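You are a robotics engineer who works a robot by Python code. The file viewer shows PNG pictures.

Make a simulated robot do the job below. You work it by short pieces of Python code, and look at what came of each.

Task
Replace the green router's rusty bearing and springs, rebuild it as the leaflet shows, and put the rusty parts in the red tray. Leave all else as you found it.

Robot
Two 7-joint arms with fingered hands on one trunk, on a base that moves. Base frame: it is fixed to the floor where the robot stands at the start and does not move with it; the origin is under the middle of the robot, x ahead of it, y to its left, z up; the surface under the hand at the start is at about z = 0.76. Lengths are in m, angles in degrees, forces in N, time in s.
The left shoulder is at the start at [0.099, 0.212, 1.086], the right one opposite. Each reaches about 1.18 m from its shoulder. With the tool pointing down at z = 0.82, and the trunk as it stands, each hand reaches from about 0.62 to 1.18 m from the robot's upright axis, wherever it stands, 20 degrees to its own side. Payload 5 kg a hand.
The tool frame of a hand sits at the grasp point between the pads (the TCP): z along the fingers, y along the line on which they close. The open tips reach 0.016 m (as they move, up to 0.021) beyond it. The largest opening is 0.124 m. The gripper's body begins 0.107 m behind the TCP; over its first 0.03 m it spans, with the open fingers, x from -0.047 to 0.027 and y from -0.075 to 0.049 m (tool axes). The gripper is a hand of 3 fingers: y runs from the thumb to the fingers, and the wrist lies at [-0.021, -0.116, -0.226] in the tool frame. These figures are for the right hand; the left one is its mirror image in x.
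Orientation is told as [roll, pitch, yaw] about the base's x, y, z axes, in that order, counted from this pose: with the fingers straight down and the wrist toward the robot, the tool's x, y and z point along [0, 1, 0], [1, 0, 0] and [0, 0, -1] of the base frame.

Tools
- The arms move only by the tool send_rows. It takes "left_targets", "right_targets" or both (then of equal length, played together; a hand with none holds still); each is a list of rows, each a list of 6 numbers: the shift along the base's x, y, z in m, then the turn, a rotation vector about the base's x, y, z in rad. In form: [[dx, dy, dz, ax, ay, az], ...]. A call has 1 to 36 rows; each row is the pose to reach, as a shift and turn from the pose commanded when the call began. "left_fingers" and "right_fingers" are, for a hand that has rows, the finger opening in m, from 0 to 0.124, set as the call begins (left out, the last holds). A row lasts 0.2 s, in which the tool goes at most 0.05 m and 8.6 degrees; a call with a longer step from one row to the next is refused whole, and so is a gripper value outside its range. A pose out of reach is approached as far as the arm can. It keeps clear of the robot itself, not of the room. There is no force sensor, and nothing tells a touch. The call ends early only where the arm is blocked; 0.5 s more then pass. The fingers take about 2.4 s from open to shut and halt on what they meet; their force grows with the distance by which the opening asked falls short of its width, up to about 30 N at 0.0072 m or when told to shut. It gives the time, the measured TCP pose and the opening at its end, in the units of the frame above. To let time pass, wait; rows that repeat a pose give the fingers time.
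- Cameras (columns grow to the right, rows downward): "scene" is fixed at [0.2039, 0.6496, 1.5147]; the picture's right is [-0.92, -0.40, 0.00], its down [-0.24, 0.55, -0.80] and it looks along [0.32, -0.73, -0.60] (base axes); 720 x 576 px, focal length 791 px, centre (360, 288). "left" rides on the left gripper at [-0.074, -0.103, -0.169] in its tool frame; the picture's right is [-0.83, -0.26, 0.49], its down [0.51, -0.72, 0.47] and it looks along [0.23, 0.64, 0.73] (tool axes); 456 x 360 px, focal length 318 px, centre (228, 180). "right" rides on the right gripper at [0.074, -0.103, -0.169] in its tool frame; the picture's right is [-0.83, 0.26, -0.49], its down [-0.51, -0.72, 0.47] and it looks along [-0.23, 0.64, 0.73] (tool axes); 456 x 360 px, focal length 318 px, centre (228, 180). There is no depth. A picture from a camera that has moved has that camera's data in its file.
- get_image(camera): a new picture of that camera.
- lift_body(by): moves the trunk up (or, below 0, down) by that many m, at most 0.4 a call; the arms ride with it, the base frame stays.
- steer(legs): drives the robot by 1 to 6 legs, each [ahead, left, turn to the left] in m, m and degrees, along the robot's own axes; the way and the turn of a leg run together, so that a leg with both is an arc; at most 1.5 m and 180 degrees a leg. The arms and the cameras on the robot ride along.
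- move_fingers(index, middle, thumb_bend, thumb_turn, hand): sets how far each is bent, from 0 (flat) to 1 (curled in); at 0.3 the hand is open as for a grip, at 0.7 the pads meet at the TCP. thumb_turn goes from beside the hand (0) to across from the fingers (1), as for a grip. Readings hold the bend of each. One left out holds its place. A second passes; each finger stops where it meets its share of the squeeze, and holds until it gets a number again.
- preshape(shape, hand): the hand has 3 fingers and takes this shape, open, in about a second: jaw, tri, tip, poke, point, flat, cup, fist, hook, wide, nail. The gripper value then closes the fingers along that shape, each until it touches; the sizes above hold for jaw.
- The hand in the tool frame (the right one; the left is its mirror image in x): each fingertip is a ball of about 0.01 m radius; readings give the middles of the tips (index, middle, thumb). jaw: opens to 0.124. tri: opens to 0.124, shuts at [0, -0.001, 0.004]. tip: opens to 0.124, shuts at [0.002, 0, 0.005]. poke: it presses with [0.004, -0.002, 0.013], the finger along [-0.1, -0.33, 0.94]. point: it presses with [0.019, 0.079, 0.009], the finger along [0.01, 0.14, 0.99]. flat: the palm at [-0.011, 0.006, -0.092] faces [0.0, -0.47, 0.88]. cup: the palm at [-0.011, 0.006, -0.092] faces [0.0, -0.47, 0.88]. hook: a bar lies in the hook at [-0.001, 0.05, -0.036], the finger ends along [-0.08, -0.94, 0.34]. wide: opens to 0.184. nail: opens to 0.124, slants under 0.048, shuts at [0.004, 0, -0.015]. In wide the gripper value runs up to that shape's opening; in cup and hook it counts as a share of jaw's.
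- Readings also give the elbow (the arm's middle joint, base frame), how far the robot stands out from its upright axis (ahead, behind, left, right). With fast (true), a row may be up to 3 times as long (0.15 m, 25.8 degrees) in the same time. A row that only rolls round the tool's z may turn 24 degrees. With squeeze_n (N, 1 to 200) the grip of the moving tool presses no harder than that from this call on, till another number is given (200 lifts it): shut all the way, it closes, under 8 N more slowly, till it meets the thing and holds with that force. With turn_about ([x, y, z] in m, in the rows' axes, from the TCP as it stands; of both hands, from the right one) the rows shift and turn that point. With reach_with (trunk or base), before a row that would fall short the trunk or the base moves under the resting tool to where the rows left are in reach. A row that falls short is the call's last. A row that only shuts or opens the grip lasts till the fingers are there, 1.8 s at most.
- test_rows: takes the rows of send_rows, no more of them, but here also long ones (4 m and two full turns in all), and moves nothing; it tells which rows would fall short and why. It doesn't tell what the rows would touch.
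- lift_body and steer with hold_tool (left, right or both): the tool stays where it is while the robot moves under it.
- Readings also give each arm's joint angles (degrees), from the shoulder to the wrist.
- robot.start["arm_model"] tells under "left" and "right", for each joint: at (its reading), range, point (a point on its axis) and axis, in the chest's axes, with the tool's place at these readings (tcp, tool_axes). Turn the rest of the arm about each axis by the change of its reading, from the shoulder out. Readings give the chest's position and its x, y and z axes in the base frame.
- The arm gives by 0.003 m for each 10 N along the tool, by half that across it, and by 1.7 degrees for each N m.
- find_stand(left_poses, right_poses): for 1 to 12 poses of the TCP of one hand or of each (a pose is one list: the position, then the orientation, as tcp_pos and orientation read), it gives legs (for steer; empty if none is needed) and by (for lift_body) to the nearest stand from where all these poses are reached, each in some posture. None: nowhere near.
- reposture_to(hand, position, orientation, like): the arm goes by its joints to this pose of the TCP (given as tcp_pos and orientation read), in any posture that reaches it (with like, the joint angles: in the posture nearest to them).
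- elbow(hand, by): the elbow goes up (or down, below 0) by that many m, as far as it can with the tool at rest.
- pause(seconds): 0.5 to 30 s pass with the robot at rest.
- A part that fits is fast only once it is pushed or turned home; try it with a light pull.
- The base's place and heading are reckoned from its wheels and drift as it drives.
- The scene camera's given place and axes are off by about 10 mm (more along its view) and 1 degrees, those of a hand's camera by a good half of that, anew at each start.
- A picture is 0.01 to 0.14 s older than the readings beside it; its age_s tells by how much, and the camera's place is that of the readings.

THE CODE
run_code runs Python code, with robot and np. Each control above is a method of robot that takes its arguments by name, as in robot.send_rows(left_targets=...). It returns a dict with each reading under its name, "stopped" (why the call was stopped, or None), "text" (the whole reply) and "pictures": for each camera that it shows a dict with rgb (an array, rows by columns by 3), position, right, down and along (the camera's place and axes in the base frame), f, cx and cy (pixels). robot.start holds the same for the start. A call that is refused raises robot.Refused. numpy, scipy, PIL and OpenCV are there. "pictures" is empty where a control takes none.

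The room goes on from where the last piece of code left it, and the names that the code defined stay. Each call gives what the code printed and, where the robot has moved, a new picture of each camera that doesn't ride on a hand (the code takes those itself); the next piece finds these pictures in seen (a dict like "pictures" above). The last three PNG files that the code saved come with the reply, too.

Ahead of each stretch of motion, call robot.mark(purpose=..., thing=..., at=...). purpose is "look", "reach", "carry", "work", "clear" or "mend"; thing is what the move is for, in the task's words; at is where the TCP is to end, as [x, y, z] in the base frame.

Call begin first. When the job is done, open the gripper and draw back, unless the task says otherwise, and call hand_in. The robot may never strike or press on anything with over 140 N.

Request:
begin()

```text
The code runs in /workdir/runs/start0.
clock: 0.0
left_tcp_pos: [0.6756, 0.3472, 1.0462]
left_orientation: [0.0, 0.0, 0.0]
left_gripper_width: 0.1238
left_shape: jaw
left_bend: [0.3, 0.3, 0.3, 0.97]
left_fingertips: [[-0.0093, 0.0712, 0.0036], [0.0161, 0.0713, 0.0057], [-0.0002, -0.0723, 0.0014]]
left_joint angles: [90.4, 52.3, -15.3, 120.3, 60.3, -111.7, 35.4]
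left_elbow: [0.3636, 0.5837, 0.9393]
right_tcp_pos: [0.6431, -0.2409, 1.0484]
right_orientation: [0.1, 0.1, 0.0]
right_gripper_width: 0.1236
right_shape: jaw
right_bend: [0.3, 0.3, 0.3, 0.97]
right_fingertips: [[0.0091, 0.0701, 0.0034], [-0.0158, 0.0713, 0.0053], [-0.0001, -0.0719, 0.003]]
right_joint angles: [105.3, 54.3, -36.4, 127.9, -113.5, 108.6, -125.4]
right_elbow: [0.3831, -0.587, 1.0073]
trunk travel left (down, up): [-0.275, 0.288]
robot x, y, heading: [-0.0011, 0.0021, -0.2]
stands out: [0.772, 0.297, 0.682, 0.682]
chest position: [0.082, 0.001, 1.0974]
chest axes: [[0.8074, 0.0, -0.59], [0.0, 1.0, 0.0], [0.59, 0.0, 0.8074]]
at 0 s; pictures: scene
```

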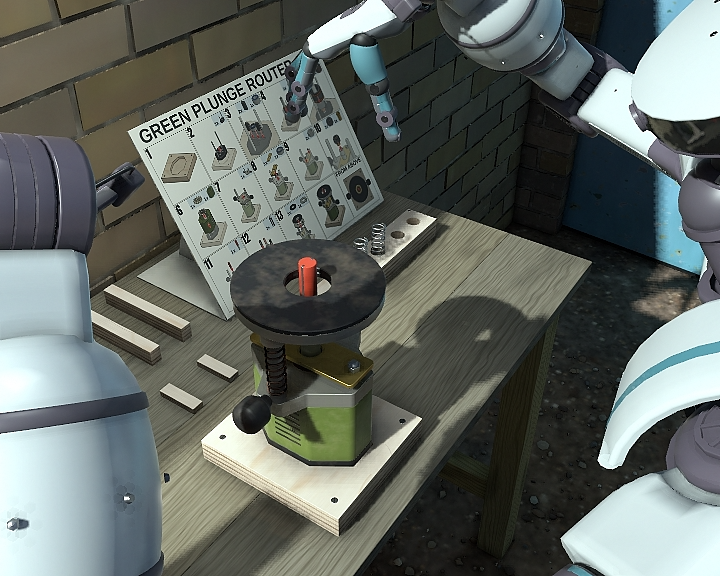

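```python
from PIL import Image
import json
print(robot.start.keys())
print(robot.start['arm_model'])
P={}
for c in ['scene','left','right']:
    r=robot.get_image(camera=c)
    print(r['text'])
    p=r['pictures'][c]; P[c]=p
    print({k:v for k,v in p.items() if k!='rgb'})
    im=Image.fromarray(p['rgb']); im=im.resize((im.width*2,im.height*2),Image.LANCZOS); im.save(c+'.png')
```

```text
dict_keys(['stopped', 'text', 'clock', 'left_tcp_pos', 'left_orientation', 'left_gripper_width', 'left_shape', 'left_bend', 'left_fingertips', 'left_joint angles', 'left_elbow', 'right_tcp_pos', 'right_orientation', 'right_gripper_width', 'right_shape', 'right_bend', 'right_fingertips', 'right_joint angles', 'right_elbow', 'trunk travel left (down, up)', 'robot x, y, heading', 'stands out', 'chest position', 'chest axes', 'pictures', 'arm_model'])
{'left': {'at': [90.42, 52.3, -15.33, 120.28, 60.28, -111.67, 35.43], 'range': [[-66.0, 170.0], [-23.0, 147.0], [-147.0, 147.0], [2.0, 144.0], [-164.0, 164.0], [-115.0, 115.0], [-172.0, 172.0]], 'point': [[0.02, 0.1279, 0.0], [0.02, 0.2117, 0.0], [0.1078, 0.3253, 0.0006], [0.3198, 0.5844, 0.0368], [0.3235, 0.5299, 0.172], [0.2834, 0.3682, 0.4218], [0.336, 0.3682, 0.4059]], 'axis': [[0.0, -1.0, 0.0], [-0.0073, 0.0, 1.0], [-0.6115, -0.7912, -0.0045], [0.765, -0.5898, -0.2589], [0.1337, 0.5386, -0.8319], [-0.1679, -0.815, -0.5546], [-0.957, -0.0002, 0.29]], 'slides': [False, False, False, False, False, False, False], 'tcp': [0.5099, 0.3469, 0.308], 'tool_axes': [[-0.0002, 1.0, -0.0002], [0.8075, 0.0003, 0.5898], [0.5898, 0.0, -0.8075]]}, 'right': {'at': [105.28, 54.3, -36.39, 127.93, -113.51, 108.62, -125.43], 'range': [[-66.0, 170.0], [-23.0, 147.0], [-147.0, 147.0], [2.0, 144.0], [-164.0, 164.0], [-115.0, 115.0], [-172.0, 172.0]], 'point': [[0.02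, -0.128, 0.0], [0.02, -0.2117, 0.0], [0.1008, -0.3283, 0.0221], [0.2984, -0.5878, 0.106], [0.2991, -0.494, 0.2177], [0.255, -0.2621, 0.4033], [0.3077, -0.2621, 0.3874]], 'axis': [[0.0, -1.0, 0.0], [0.2636, 0.0, -0.9646], [0.5629, -0.8121, 0.1538], [-0.787, -0.4697, 0.4], [-0.1468, 0.7723, 0.6181], [-0.2356, 0.5796, -0.7801], [0.9573, -0.0001, -0.2892]], 'slides': [False, False, False, False, False, False, False], 'tcp': [0.4816, -0.2408, 0.2897], 'tool_axes': [[0.0001, 1.0, -0.0001], [0.807, 0.0, 0.5905], [0.5905, -0.0002, -0.807]]}}
taken
{'position': array([0.2039, 0.6496, 1.5147]), 'right': array([-0.9151, -0.4033,  0.    ]), 'down': array([-0.2416,  0.5482, -0.8007]), 'along': array([ 0.3229, -0.7327, -0.5991]), 'f': 791.3, 'cx': 360.0, 'cy': 288.0, 'age_s': 0.101}
taken
{'position': array([0.5728, 0.2734, 1.2139]), 'right': array([-0.2621, -0.8303, -0.4918]), 'down': array([-0.7218,  0.5069, -0.4712]), 'along': array([ 0.6406,  0.2314, -0.7322]), 'f': 318.3, 'cx': 228.0, 'cy': 180.0, 'age_s': 0.112}
taken
{'position': array([ 0.5395, -0.1664,  1.2154]), 'right': array([ 0.2615, -0.8304,  0.492 ]), 'down': array([-0.7211, -0.5069, -0.4723]), 'along': array([ 0.6417, -0.2313, -0.7313]), 'f': 318.3, 'cx': 228.0, 'cy': 180.0, 'age_s': 0.125}
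at 0 s; pictures: scene.png, left.png, right.png
```

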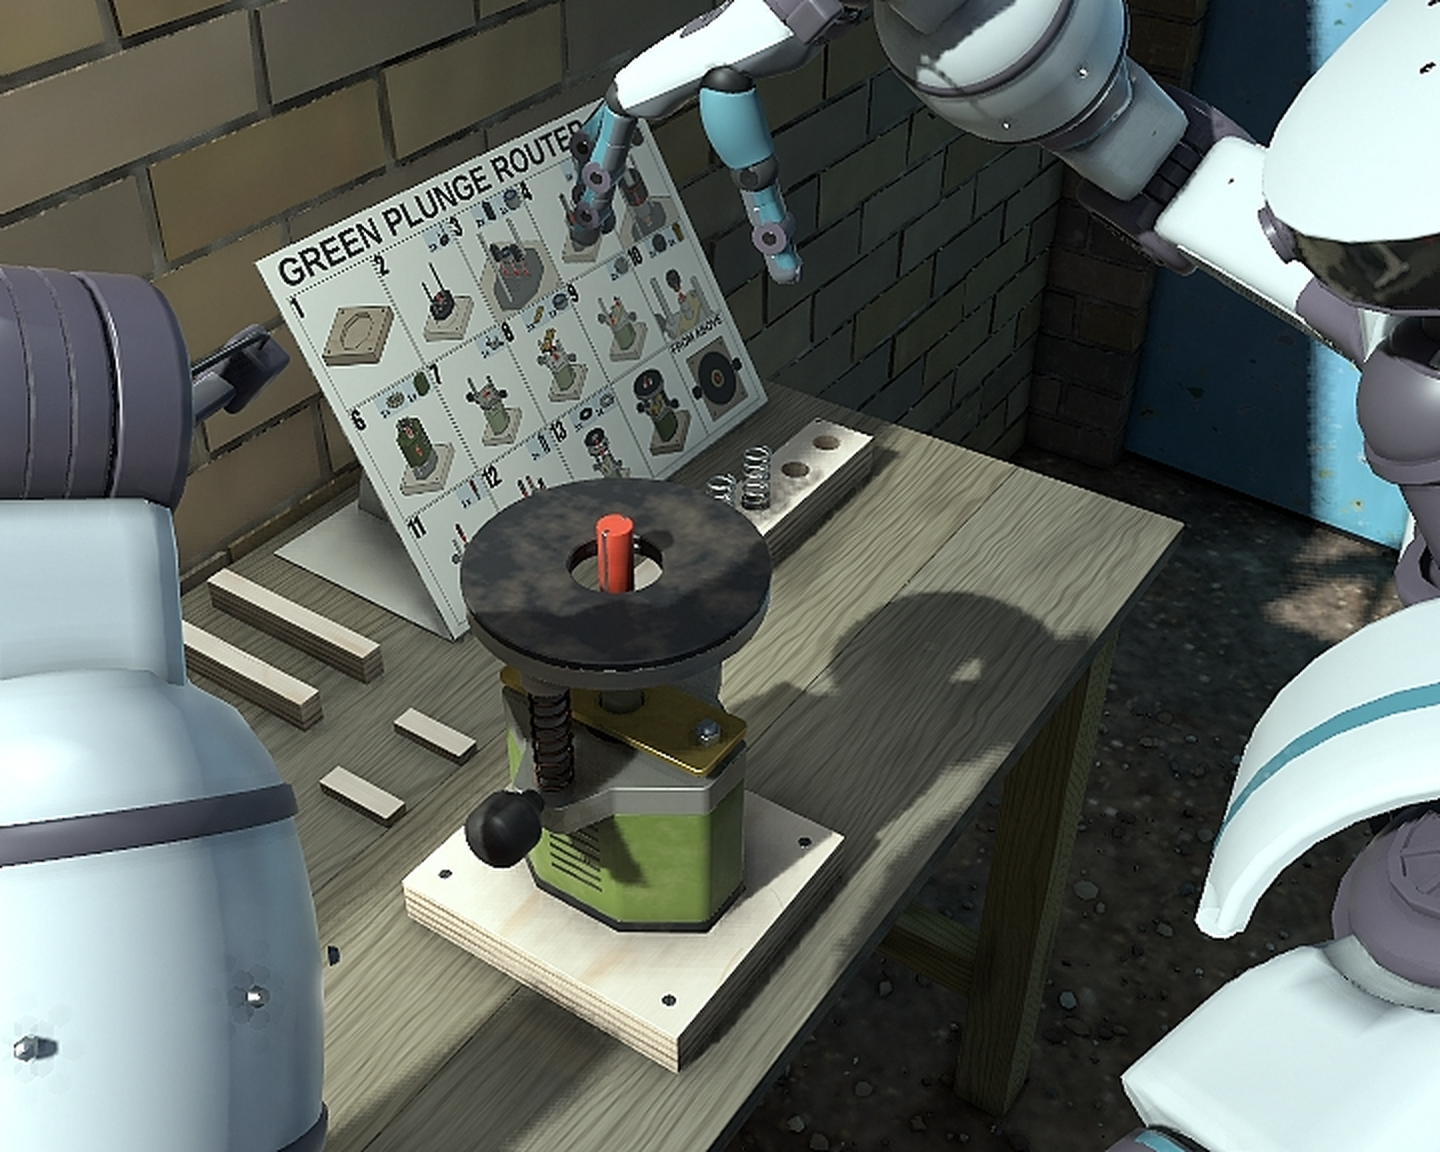

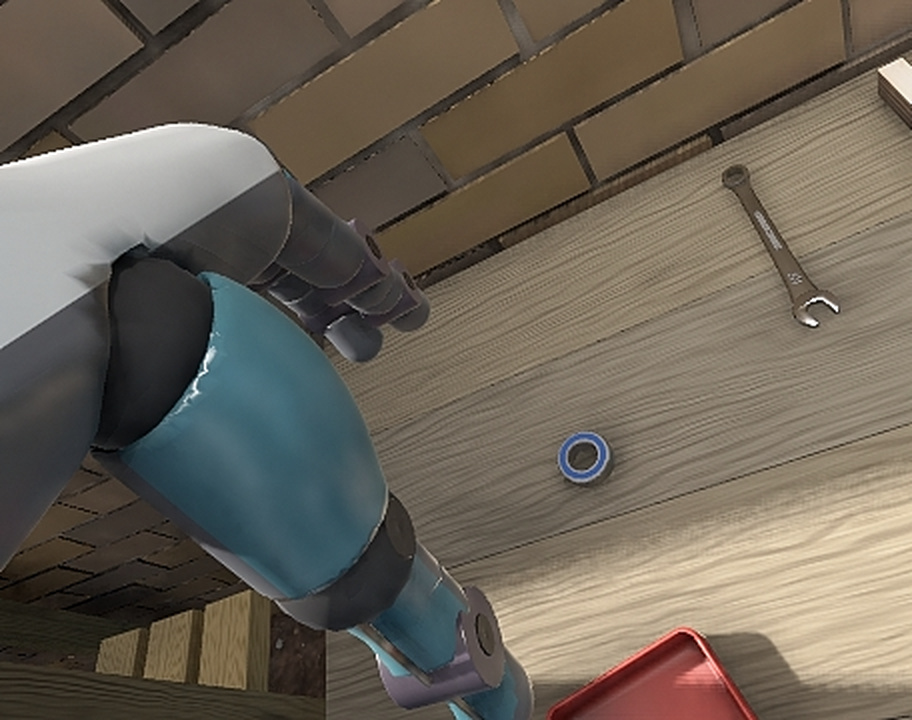

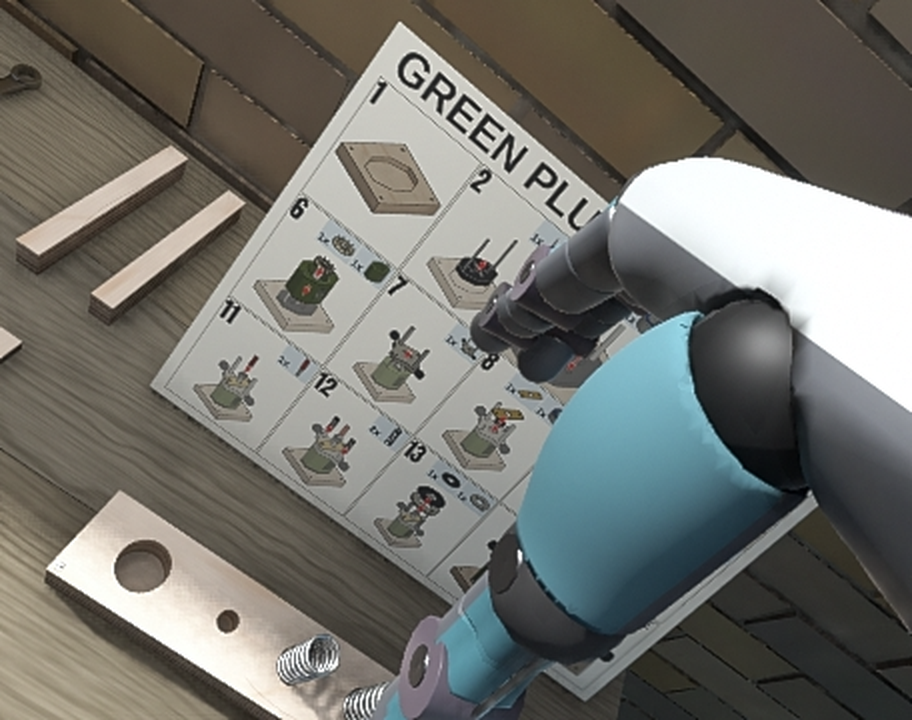

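```python
from scipy.spatial.transform import Rotation as R
import cv2
def ray(p,u,v):
    d=p['along']+p['right']*(u-p['cx'])/p['f']+p['down']*(v-p['cy'])/p['f']
    return p['position'],d/np.linalg.norm(d)
def onz(p,u,v,z):
    o,d=ray(p,u,v); return o+d*(z-o[2])/d[2]
def proj(p,X):
    d=np.array(X)-p['position']; a=d@p['along']
    return np.array([p['cx']+p['f']*(d@p['right'])/a,p['cy']+p['f']*(d@p['down'])/a])
def tri(obs):
    A=np.zeros((3,3));b=np.zeros(3)
    for p,u,v in obs:
        o,d=ray(p,u,v);M=np.eye(3)-np.outer(d,d);A+=M;b+=M@o
    X=np.linalg.solve(A,b)
    return X,[np.round(proj(p,X)-[u,v],1) for p,u,v in obs]
def crop(p,box,s,name):
    im=Image.fromarray(p['rgb']).crop(box); im=im.resize((int(im.width*s),int(im.height*s)),Image.BICUBIC); im.save(name)
np.set_printoptions(precision=4,suppress=True)
S=P['scene'];L=P['left'];Rr=P['right']
for n,(u,v),z in [('jig c1',(403,880),.785),('jig c2',(680,1040),.785),('jig c3',(845,835),.785),('table corner',(1183,525),.76),('leaf bl',(455,638),.76),('leaf br',(768,402),.76),('rack',(872,436),.78),('rail a',(225,575),.78),('rail a2',(375,650),.78),('rail b2',(312,700),.78),('s1',(405,715),.77),('s1b',(465,748),.77),('s2',(330,775),.77),('s2b',(395,810),.77)]:
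    print(n,onz(S,u/2,v/2,z))
for n,(u,v),z in [('bearing',(584,457),.77),('spanner ring',(736,177),.76),('spanner open',(817,310),.76),('tray corner',(690,630),.78)]:
    print(n,onz(L,u/2,v/2,z))
for n,(u,v),z in [('leaf bl',(151,385),.76),('leaf br',(585,700),.76),('hole1',(142,566),.78),('hole2',(227,621),.78),('rack c',(121,491),.78),('rack c',(46,570),.78)]:
    print(n,onz(Rr,u/2,v/2,z))
print(tri([(S,455/2,638/2),(Rr,151/2,385/2)]))
print(tri([(S,256/2,262/2),(Rr,400/2,22/2)]))
print(tri([(S,768/2,402/2),(Rr,585/2,700/2)]))
crop(S,(120,40,400,330),5,'a.png')
crop(S,(190,220,440,540),4,'b.png')
crop(Rr,(70,0,330,360),4,'c.png')
```

```text
jig c1 [0.6495 0.1198 0.785 ]
jig c2 [0.4447 0.158  0.785 ]
jig c3 [ 0.4149 -0.0248  0.785 ]
table corner [ 0.2868 -0.4935  0.76  ]
leaf bl [ 0.7625 -0.1209  0.76  ]
leaf br [ 0.679  -0.5395  0.76  ]
rack [ 0.5605 -0.4907  0.78  ]
rail a [ 0.9517 -0.0953  0.78  ]
rail a2 [ 0.7938 -0.065   0.78  ]
rail b2 [ 0.8032 -0.0007  0.78  ]
s1 [ 0.7421 -0.0226  0.77  ]
s1b [ 0.6859 -0.0105  0.77  ]
s2 [0.7552 0.049  0.77  ]
s2b [0.697  0.0592 0.77  ]
bearing [0.8078 0.3431 0.77  ]
spanner ring [0.9819 0.1174 0.76  ]
spanner open [0.8285 0.1433 0.76  ]
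tray corner [0.6656 0.3285 0.78  ]
leaf bl [ 0.765  -0.0986  0.76  ]
leaf br [ 0.699  -0.5118  0.76  ]
hole1 [ 0.6474 -0.1609  0.78  ]
hole2 [ 0.6391 -0.2219  0.78  ]
rack c [ 0.6819 -0.1258  0.78  ]
rack c [ 0.6246 -0.1171  0.78  ]
(array([ 0.7521, -0.1023,  0.7791]), [array([-1.9, -1. ]), array([-0.8,  2.1])])
(array([ 0.8898, -0.1283,  1.0371]), [array([1.5, 3. ]), array([ 2.5, -3.4])])
(array([ 0.6763, -0.4954,  0.7863]), [array([-7.6, -0.9]), array([ 0.7, 10.5])])
at 0 s; pictures: a.png, b.png, c.png
```

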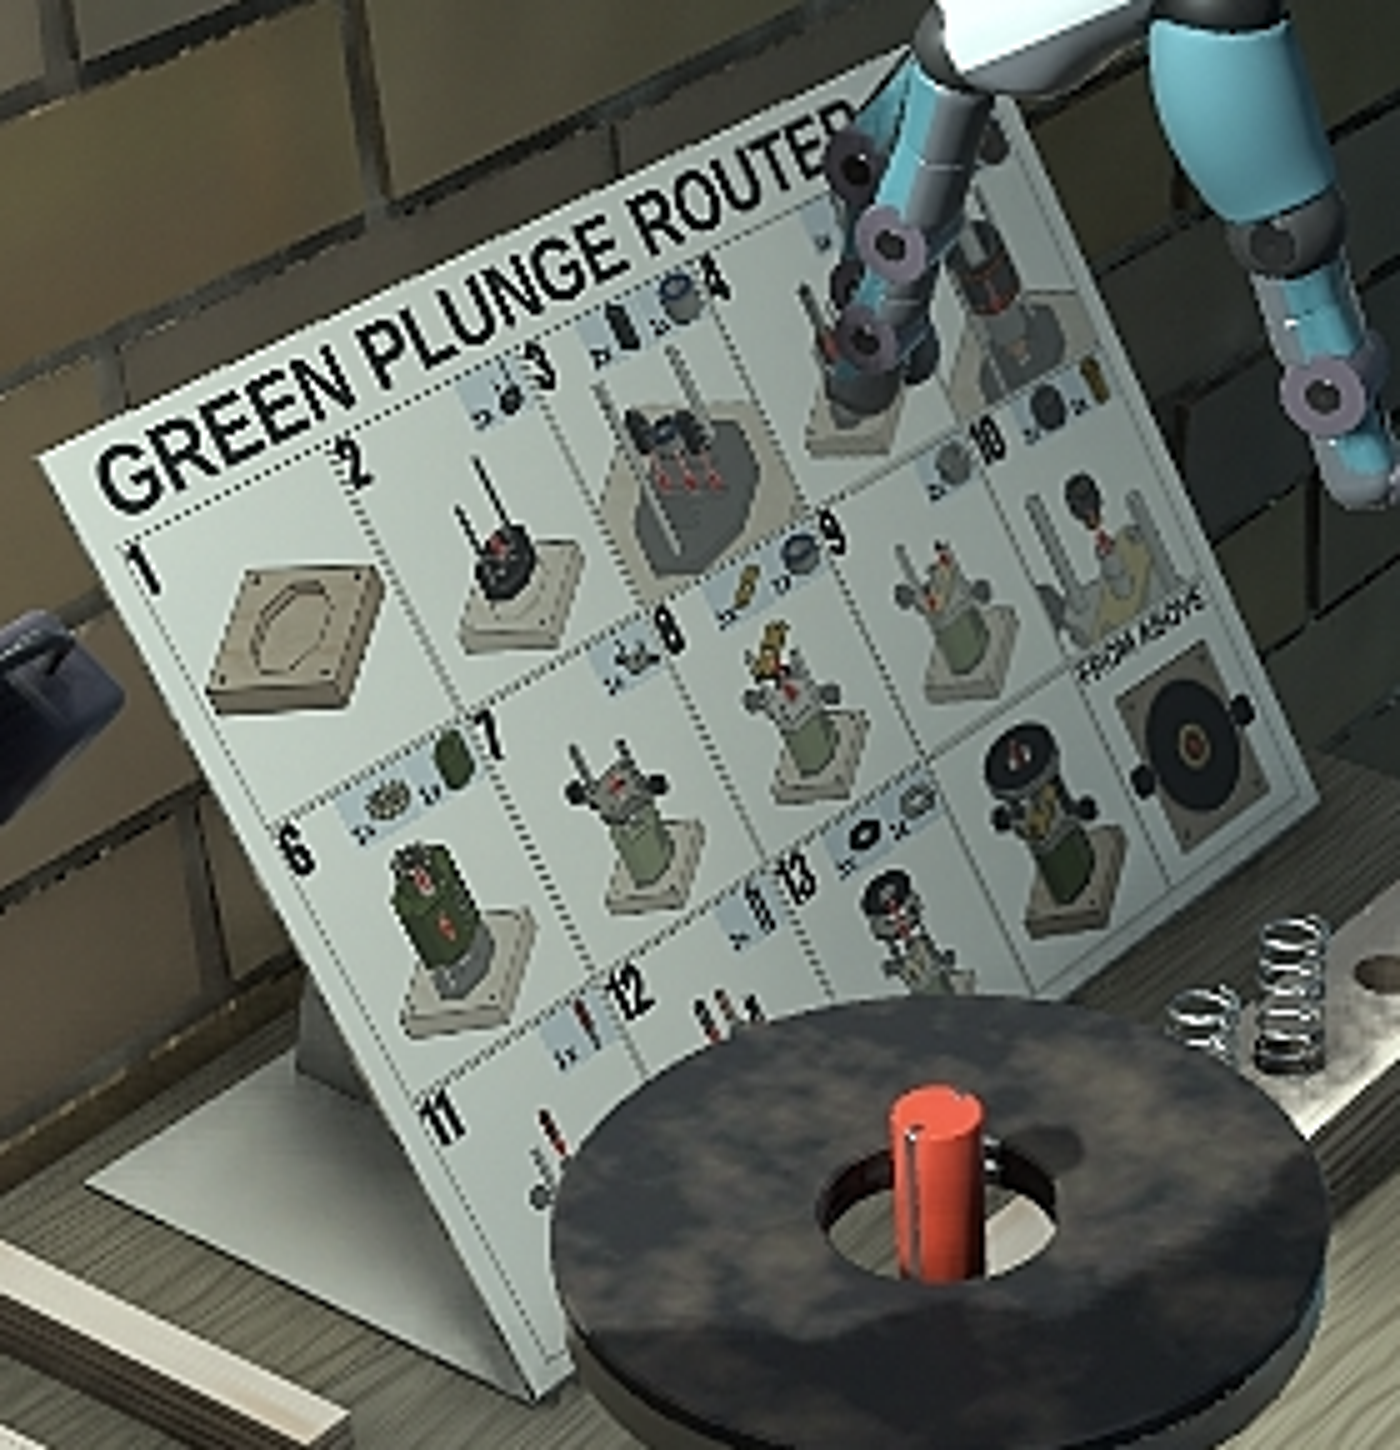

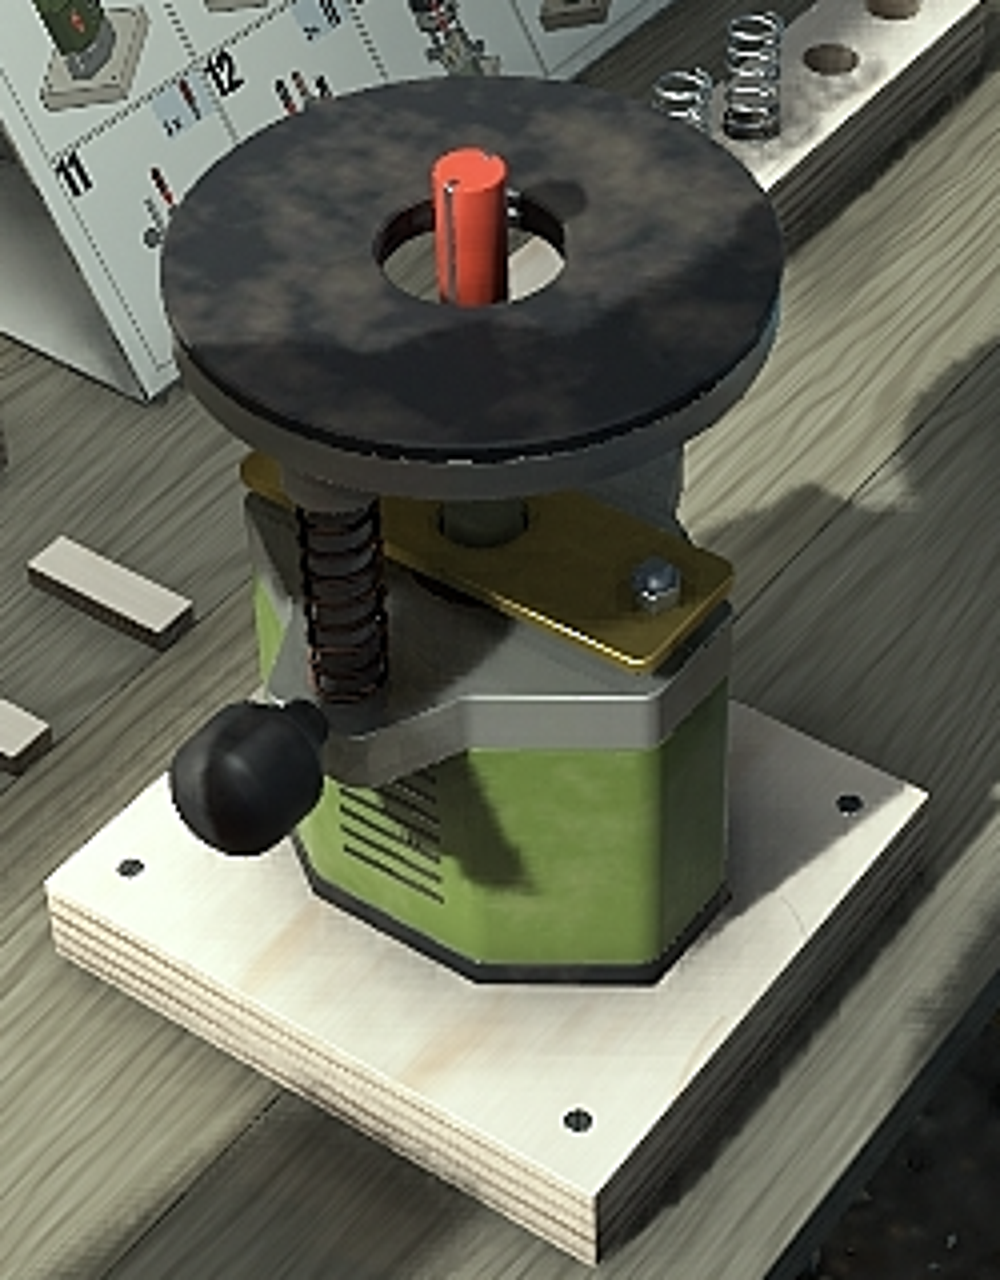

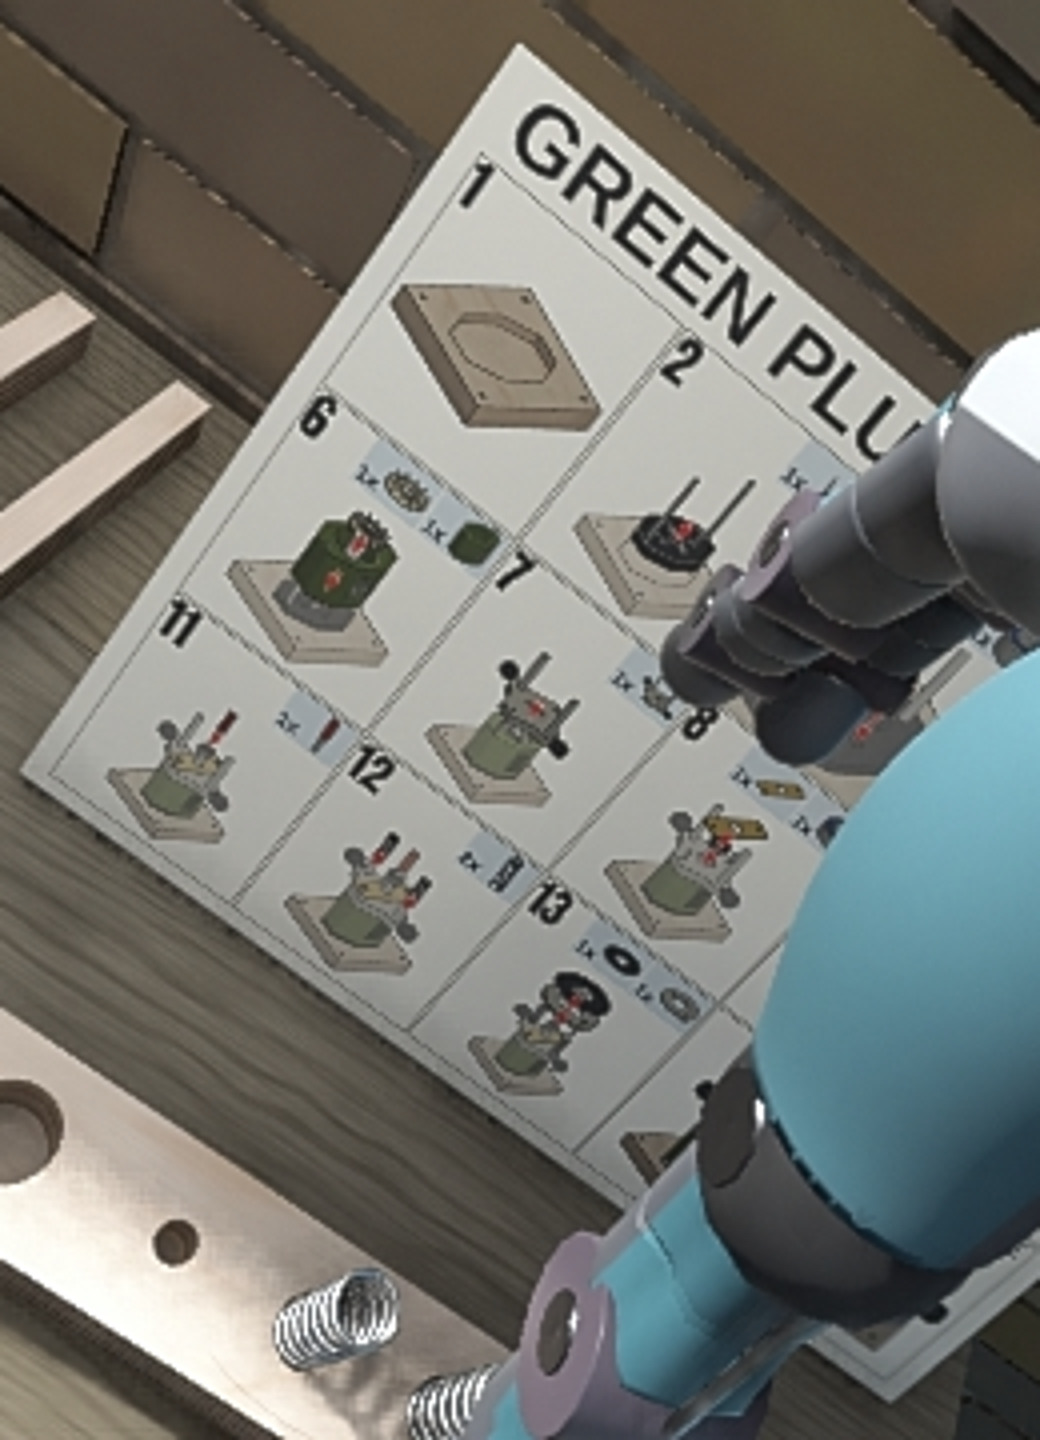

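```python
def zat(p,u,v,xy):
    o,d=ray(p,u,v); t=((np.array(xy)-o[:2])@d[:2])/(d[:2]@d[:2]); return o+t*d
def b2(x,y): return 190+x/4,220+y/4
c=(0.532,0.0475)
for n,(x,y) in [('bit top',(468,170)),('disc centre',(470,248)),('plate hole',(484,520))]:
    print(n,zat(S,*b2(x,y),c))
for n,(x,y),z in [('nut',(655,590),.92),('spring bottom',(348,685),.91),('knob',(247,778),.90),('disc l',(160,265),1.03),('disc r',(783,265),1.03),('pl1',(645,665),.92),('pl2',(735,572),.92),('pl3',(243,470),.92)]:
    print(n,onz(S,*b2(x,y),z))
R0=np.array([[0,1,0],[1,0,0],[0,0,-1.]]).T
def Rm(o): return R.from_euler('xyz',o,degrees=True).as_matrix()@R0
def eul(M): return R.from_matrix(M@R0.T).as_euler('xyz',degrees=True)
for h,poses in [('right',[[.532,.047,.93,0,0,0]]),('right',[[.532,.047,.93,0,0,60]]),('left',[[.532,.047,.93,0,0,-60]]),('left',[[.532,.047,1.15,0,0,-60]]),('right',[[.532,.047,1.15,0,0,60]]),('right',[[.64,-.16,.8,0,0,0]]),('left',[[.6,.3,.8,0,0,0]])]:
    r=robot.find_stand(**{h+'_poses':poses}); print(h,poses,r['text'])
```

```text
bit top [0.5306 0.0467 1.0369]
disc centre [0.531  0.047  1.0114]
plate hole [0.5309 0.0469 0.9146]
nut [0.4716 0.0594 0.92  ]
spring bottom [0.5368 0.1177 0.91  ]
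knob [0.5501 0.1509 0.9   ]
disc l [0.5883 0.1078 1.03  ]
disc r [0.4422 0.0434 1.03  ]
pl1 [0.4619 0.0875 0.92  ]
pl2 [0.4542 0.0437 0.92  ]
pl3 [0.6016 0.0608 0.92  ]
right [[0.532, 0.047, 0.93, 0, 0, 0]] legs: []
by: 0.0
right [[0.532, 0.047, 0.93, 0, 0, 60]] legs: []
by: 0.0
left [[0.532, 0.047, 0.93, 0, 0, -60]] legs: []
by: 0.0
left [[0.532, 0.047, 1.15, 0, 0, -60]] legs: []
by: 0.0
right [[0.532, 0.047, 1.15, 0, 0, 60]] legs: []
by: 0.0
right [[0.64, -0.16, 0.8, 0, 0, 0]] legs: []
by: 0.0
left [[0.6, 0.3, 0.8, 0, 0, 0]] legs: []
by: 0.0
at 0 s; pictures: scene
```

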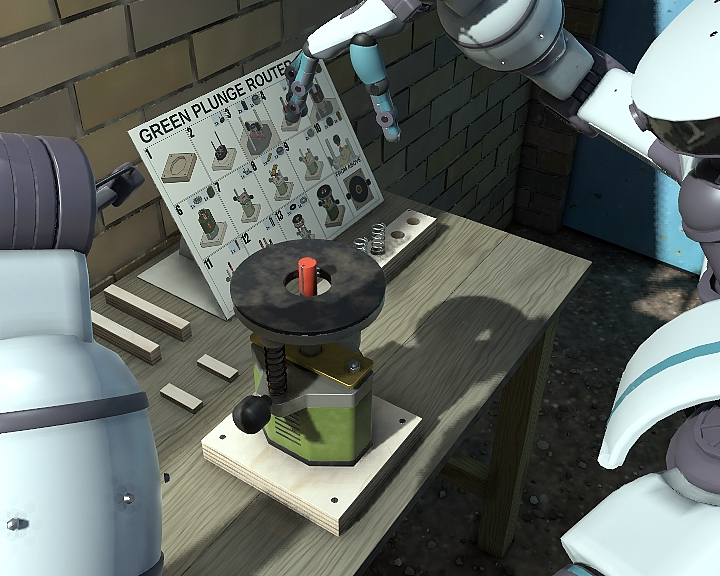

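```python
from scipy.spatial.transform import Slerp
st=robot.start
CMD={h:(np.array(st[h+'_tcp_pos']),Rm(st[h+'_orientation'])) for h in ['left','right']}
LAST=dict(st)
def asR(o):
    o=np.array(o,float); return o if o.shape==(3,3) else Rm(o)
def sample(h,wps,v=0.04,a=7.5,n=None,start=None):
    p0,M0=start or CMD[h]; ps=[p0];Ms=[M0];cost=[0]
    for w in wps:
        p=np.array(w[0],float) if w[0] is not None else ps[-1]
        M=asR(w[1]) if len(w)>1 and w[1] is not None else Ms[-1]
        vv=w[2] if len(w)>2 else v
        ang=np.degrees(R.from_matrix(M@Ms[-1].T).magnitude())
        cost.append(cost[-1]+max(np.linalg.norm(p-ps[-1])/vv,ang/a,1e-4));ps.append(p);Ms.append(M)
    T=cost[-1]
    N=max(1,int(np.ceil(T+(1 if T>2 else 0)))) if n is None else n
    if N>=4:
        w=np.ones(N);w[0]=.6;w[-1]=.45
    else: w=np.ones(N)
    s=np.cumsum(w)/w.sum()*T; s=np.clip(s,0,T)
    sl=Slerp(cost,R.from_matrix(np.array(Ms)))
    PP=np.array([np.interp(s,cost,np.array(ps)[:,k]) for k in range(3)]).T
    return [(PP[i],sl([s[i]])[0].as_matrix()) for i in range(N)]
def torows(h,poses):
    p0,M0=CMD[h]
    return [list(map(float,np.r_[p-p0,R.from_matrix(M@M0.T).as_rotvec()])) for p,M in poses]
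def show(r,hs=('left','right')):
    print('t',r.get('clock'),'stopped:',r.get('stopped'))
    for h in hs:
        print(h,r[h+'_tcp_pos'],r[h+'_orientation'],'w',r[h+'_gripper_width'],'q',r[h+'_joint angles'],'err',np.round((np.array(r[h+'_tcp_pos'])-CMD[h][0])*1000,1))
def play(poses,fing={},quiet=False,**kw):
    global LAST
    N=max(len(x) for x in poses.values()); i=0
    while i<N:
        args=dict(kw)
        for h in poses:
            args[h+'_targets']=torows(h,poses[h][i:i+36])
            if fing.get(h) is not None and i==0: args[h+'_fingers']=float(fing[h])
        r=robot.send_rows(**args); LAST=r
        for h in poses: CMD[h]=poses[h][i:i+36][-1]
        if r['stopped']:
            print(r['text'])
            for h in poses: CMD[h]=(np.array(r[h+'_tcp_pos']),Rm(r[h+'_orientation']))
            break
        i+=36
    if not quiet: show(r,list(poses))
    return r
def plan(left=None,right=None,v=0.04,a=7.5,n=None):
    W={h:w for h,w in [('left',left),('right',right)] if w is not None}
    N=max(len(sample(h,w,v,a)) for h,w in W.items())
    if n: N=max(N,n)
    return {h:sample(h,w,v,a,n=N) for h,w in W.items()}
def go(left=None,right=None,lf=None,rf=None,v=0.04,a=7.5,n=None,quiet=False,**kw):
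    return play(plan(left,right,v,a,n),{'left':lf,'right':rf},quiet,**kw)
def test(left=None,right=None,v=0.04,a=7.5):
    pl=plan(left,right,v,a)
    N=len(list(pl.values())[0])
    if N>36: pl=plan(left,right,v*N/30,a*N/30)
    r=robot.test_rows(**{h+'_targets':torows(h,pl[h]) for h in pl}); print(r['text']); return r
IM={}
def snap(c,name=None,s=2,n=1):
    ps=[robot.get_image(camera=c)['pictures'][c] for i in range(n)]
    p=dict(ps[-1])
    if n>1: p['rgb']=np.mean([q['rgb'].astype(float) for q in ps],0).round().astype(np.uint8)
    if name: IM[name]=p
    if s:
        im=Image.fromarray(p['rgb']); im.resize((int(im.width*s),int(im.height*s)),Image.BICUBIC).save((name or c)+'.png')
    return p
CAMT={}
for h in ['left','right']:
    p,M=CMD[h];q=P[h]
    CAMT[h]={k:M.T@(q[k]-(p if k=='position' else 0)) for k in ['position','right','down','along']}
print(CAMT)
def campose(h,p,o):
    M=asR(o); d={k:M@v for k,v in CAMT[h].items()}; d['position']=d['position']+np.array(p); d.update(f=318.3,cx=228.,cy=180.); return d
BL=np.array([.76,-.10,.765]);BR=np.array([.69,-.52,.765]);TL=np.array([.89,-.128,1.037])
def leaf(u,v): return BL+u*(BR-BL)+v*(TL-BL)
nrm=np.cross(BR-BL,TL-BL);nrm/=np.linalg.norm(nrm);print(nrm)
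for pos,o in [([.66,-.47,.95],[0,-25,-10]),([.665,-.47,.95],[-15,-25,-10]),([.67,-.46,.94],[0,-25,-22])]:
    cp=campose('right',pos,o)
    print(pos,o,cp['position'],[proj(cp,leaf(u,v)).round() for u,v in [(.3,.15),(.5,.15),(.9,.15),(.5,.45),(.7,.45),(.9,.45),(.5,.75),(.9,.75)]])
    tip=np.array(pos)+Rm(o)@[0,.085,.015]; print((tip-BL)@nrm,(cp['position']-BL)@nrm)
```

```text
{'left': {'position': array([-0.0738, -0.1028, -0.1677]), 'right': array([-0.8303, -0.2621,  0.4918]), 'down': array([ 0.5069, -0.7218,  0.4712]), 'along': array([0.2314, 0.6406, 0.7322])}, 'right': {'position': array([ 0.0748, -0.1039, -0.1667]), 'right': array([-0.8295,  0.2606, -0.4939]), 'down': array([-0.5077, -0.7203,  0.4727]), 'along': array([-0.2326,  0.643 ,  0.7298])}}
[-0.8863  0.1477  0.4388]
[0.66, -0.47, 0.95] [0, -25, -10] [ 0.5109 -0.3678  1.0572] [array([-128.,  172.]), array([-19., 223.]), array([157., 304.]), array([ 40., 134.]), array([128., 183.]), array([206., 225.]), array([97., 47.]), array([253., 149.])]
0.05004235106391302 0.3094571097309158
[0.665, -0.47, 0.95] [-15, -25, -10] [ 0.5334 -0.3296  1.0345] [array([-229.,   92.]), array([-75., 179.]), array([121., 290.]), array([16., 86.]), array([112., 160.]), array([185., 216.]), array([101.,   1.]), array([246., 146.])]
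0.04604072569862007 0.2852180015716961
[0.67, -0.46, 0.94] [0, -25, -22] [ 0.5454 -0.329   1.0472] [array([-212.,  208.]), array([-49., 250.]), array([161., 304.]), array([  8., 139.]), array([119., 184.]), array([204., 219.]), array([65., 30.]), array([246., 135.])]
0.04005111789750922 0.2802037255547721
at 0 s; pictures: none, as the robot has not moved
```

```python
tgt=[.668,-.46,.95]
robot.mark(purpose='look',thing='leaflet',at=tgt)
r=go(right=[([.64,-.36,1.02],[0,-12,-10]),(tgt,[0,-25,-22])])
p=snap('right','leaf1',3,n=4)
def rect(p,name,W=1500,H=1080):
    uu,vv=np.meshgrid(np.linspace(-.03,1.03,W),np.linspace(1.03,-.03,H))
    X=BL+uu[...,None]*(BR-BL)+vv[...,None]*(TL-BL)-p['position']
    a=X@p['along']; mx=p['cx']+p['f']*(X@p['right'])/a; my=p['cy']+p['f']*(X@p['down'])/a
    Image.fromarray(cv2.remap(p['rgb'],mx.astype('f4'),my.astype('f4'),cv2.INTER_CUBIC)).save(name)
rect(p,'rect.png')
```

```text
t 2.1 stopped: None
right [0.6677, -0.4626, 0.9483] [0.0, -25.0, -22.2] w 0.1236 q [77.7, 90.3, -38.8, 134.6, -147.3, 70.2, -103.1] err [-0.3 -2.6 -1.7]
at 2 s; pictures: scene, leaf1.png, rect.png
```

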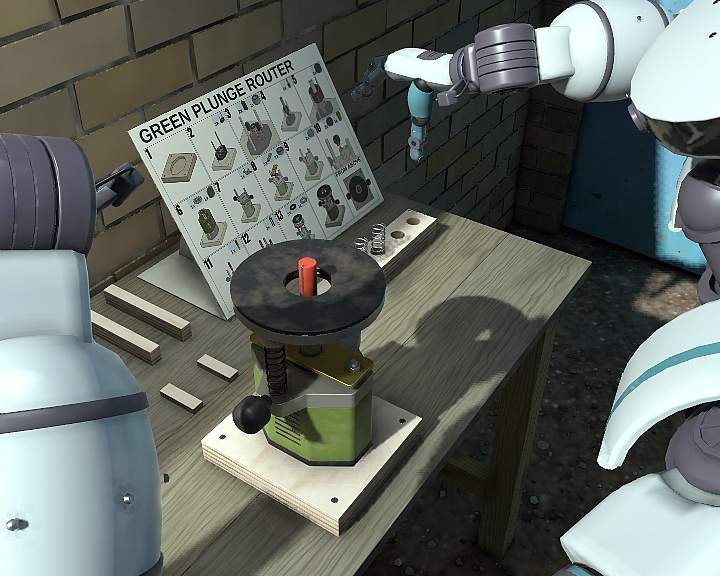

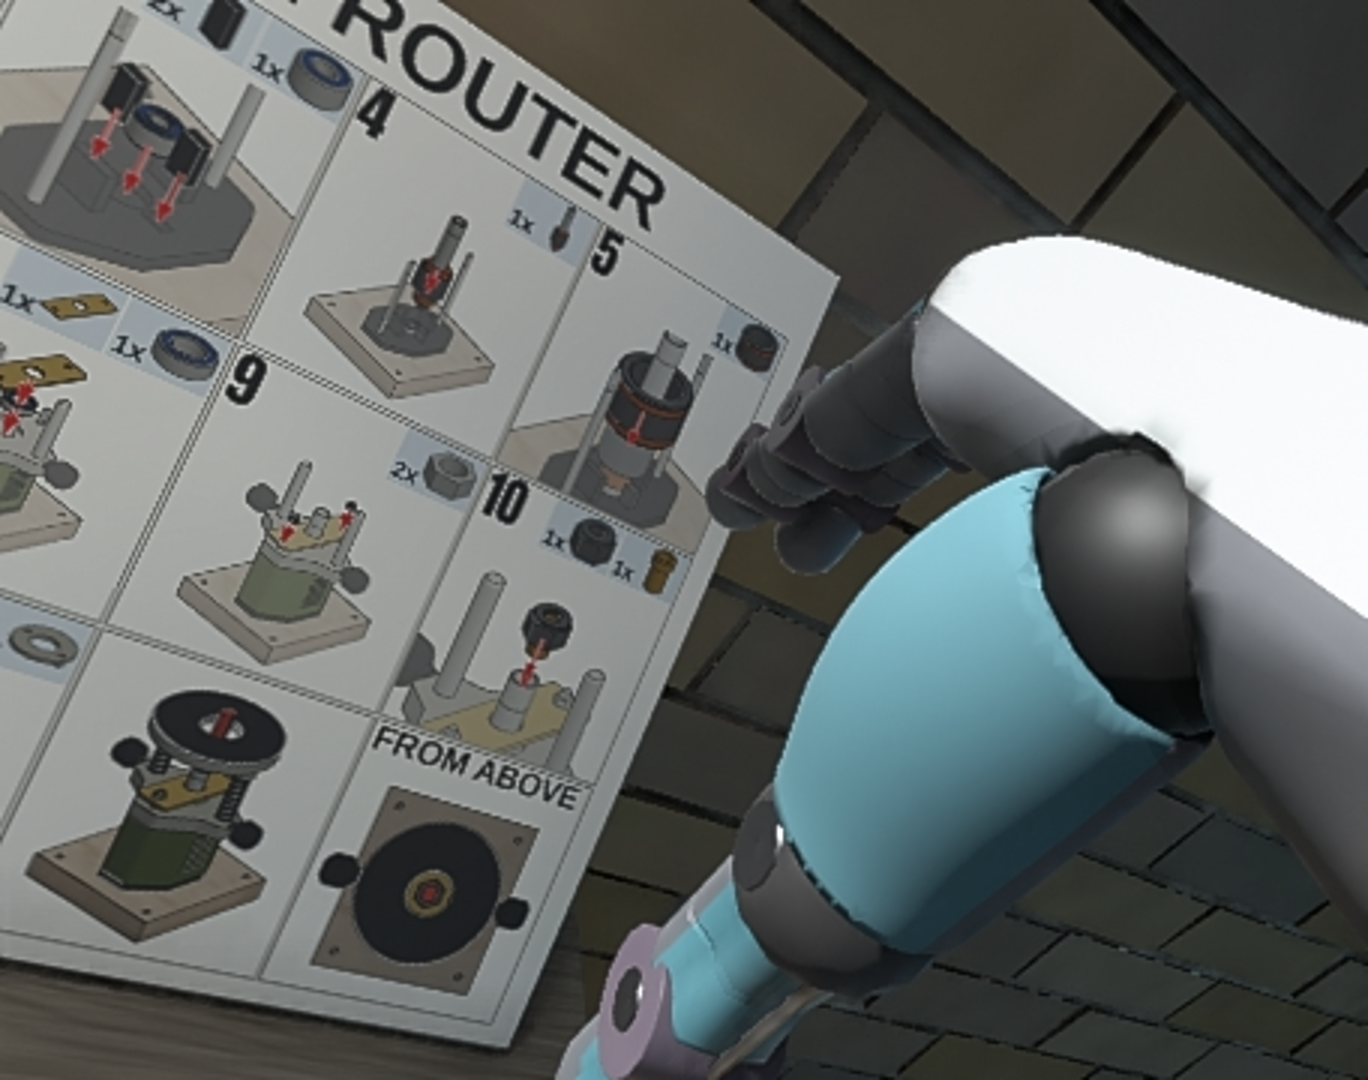

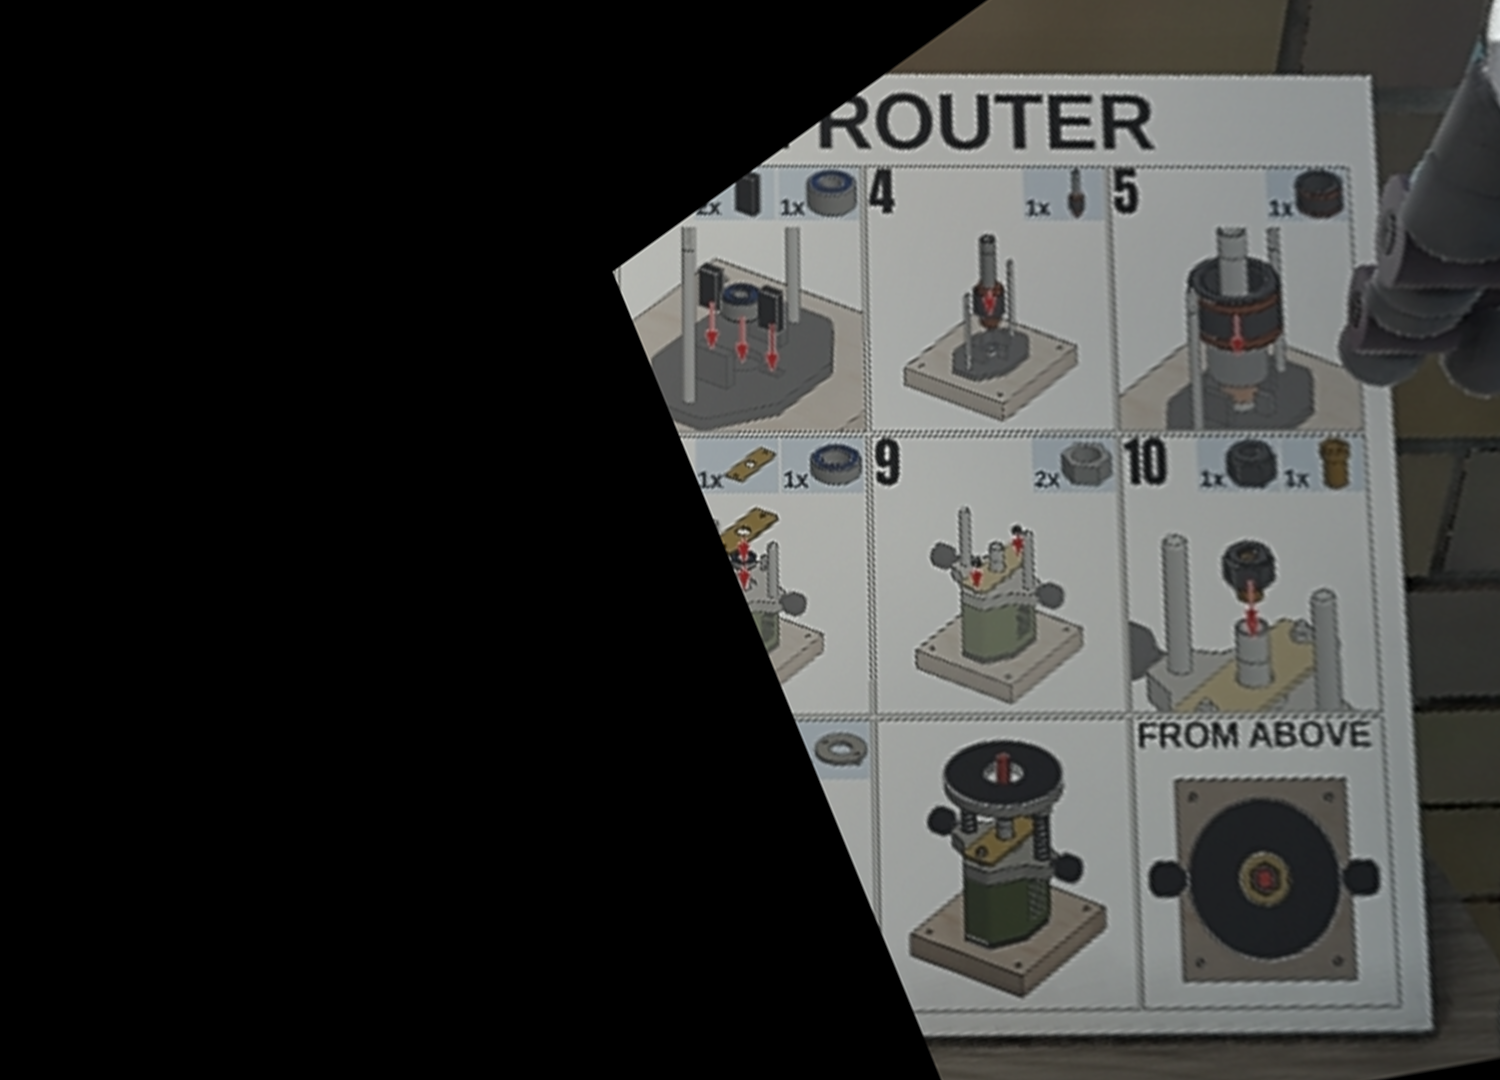

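```python
print(LAST['text'])
for y in [-10,10,40]:
    print('--- yaw',y)
    test(right=[([.56,-.2,1.1],[0,0,y]),([.532,.047,1.12],[0,0,y]),([.532,.047,1.0],[0,0,y]),([.532,.047,1.14],[0,0,y]),([.88,-.04,1.0],[0,0,y]),([.88,-.04,.79],[0,0,y])])
print('--- nut')
test(right=[([.56,-.2,1.1],[0,0,30]),([.47,.06,1.05],[0,0,30]),([.47,.06,.925],[0,0,30]),([.47,.06,.925],[0,0,120]),([.47,.06,.925],[0,0,170])])
test(right=[([.56,-.2,1.1],[0,0,30]),([.47,.06,1.05],[0,0,30]),([.47,.06,.925],[0,0,30]),([.47,.06,.925],[0,0,-60])])
crop(seen['scene'],(60,240,260,440),6,'a.png')
```

```text
clock: 2.1
left_tcp_pos: [0.6759, 0.3473, 1.046]
left_orientation: [0.0, 0.0, 0.0]
left_gripper_width: 0.1238
left_shape: jaw
left_bend: [0.3, 0.3, 0.3, 0.97]
left_fingertips: [[-0.0093, 0.0712, 0.0036], [0.0161, 0.0713, 0.0057], [-0.0002, -0.0723, 0.0014]]
left_joint angles: [90.5, 52.3, -15.3, 120.3, 60.3, -111.7, 35.4]
left_elbow: [0.3636, 0.5837, 0.9393]
right_tcp_pos: [0.6677, -0.4626, 0.9483]
right_orientation: [0.0, -25.0, -22.2]
right_gripper_width: 0.1236
right_shape: jaw
right_bend: [0.3, 0.3, 0.3, 0.97]
right_fingertips: [[0.0091, 0.0701, 0.0034], [-0.0158, 0.0713, 0.0053], [-0.0001, -0.0719, 0.003]]
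right_joint angles: [77.7, 90.3, -38.8, 134.6, -147.3, 70.2, -103.1]
right_elbow: [0.1347, -0.6893, 1.0889]
right joints allow a turn about the tool's z of: [50.0, -50.0]
trunk travel left (down, up): [-0.275, 0.288]
robot x, y, heading: [-0.0011, 0.0021, -0.2]
stands out: [0.772, 0.297, 0.682, 0.772]
chest position: [0.0829, 0.0006, 1.0968]
chest axes: [[0.8069, 0.0, -0.5907], [-0.0001, 1.0, 0.0], [0.5907, 0.0001, 0.8069]]
--- yaw -10
every row is in reach
right fingertips at the last pose, as now bent (base frame): [[0.951, -0.043, 0.786], [0.948, -0.068, 0.785], [0.809, -0.027, 0.787]]
--- yaw 10
every row is in reach
right fingertips at the last pose, as now bent (base frame): [[0.948, -0.019, 0.786], [0.953, -0.043, 0.785], [0.809, -0.052, 0.787]]
--- yaw 40
every row is in reach
right fingertips at the last pose, as now bent (base frame): [[0.928, 0.013, 0.786], [0.945, -0.006, 0.785], [0.824, -0.086, 0.787]]
--- nut
right hand would fall short: row 15, 16, 22, 23, 24, 25, 26, 27, 28, 29, 30, 31 (row 15: joint 4 at its end (1 is at the shoulder); short by 0.013 m and 0.0 degrees; another posture of the arm reaches the last pose; with reach_with the robot looks for a place from which the rows are in reach)
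right fingertips at the last pose, as now bent (base frame): [[0.398, 0.064, 0.92], [0.401, 0.088, 0.92], [0.54, 0.048, 0.922]]
right hand would fall short: row 19, 20, 21 (row 19: joint 4 at its end (1 is at the shoulder); short by 0.02 m and 0.0 degrees; another posture of the arm reaches the last pose; with reach_with the robot looks for a place from which the rows are in reach)
right fingertips at the last pose, as now bent (base frame): [[0.513, 0.003, 0.921], [0.492, -0.01, 0.92], [0.433, 0.122, 0.922]]
at 2 s; pictures: scene, a.png
```

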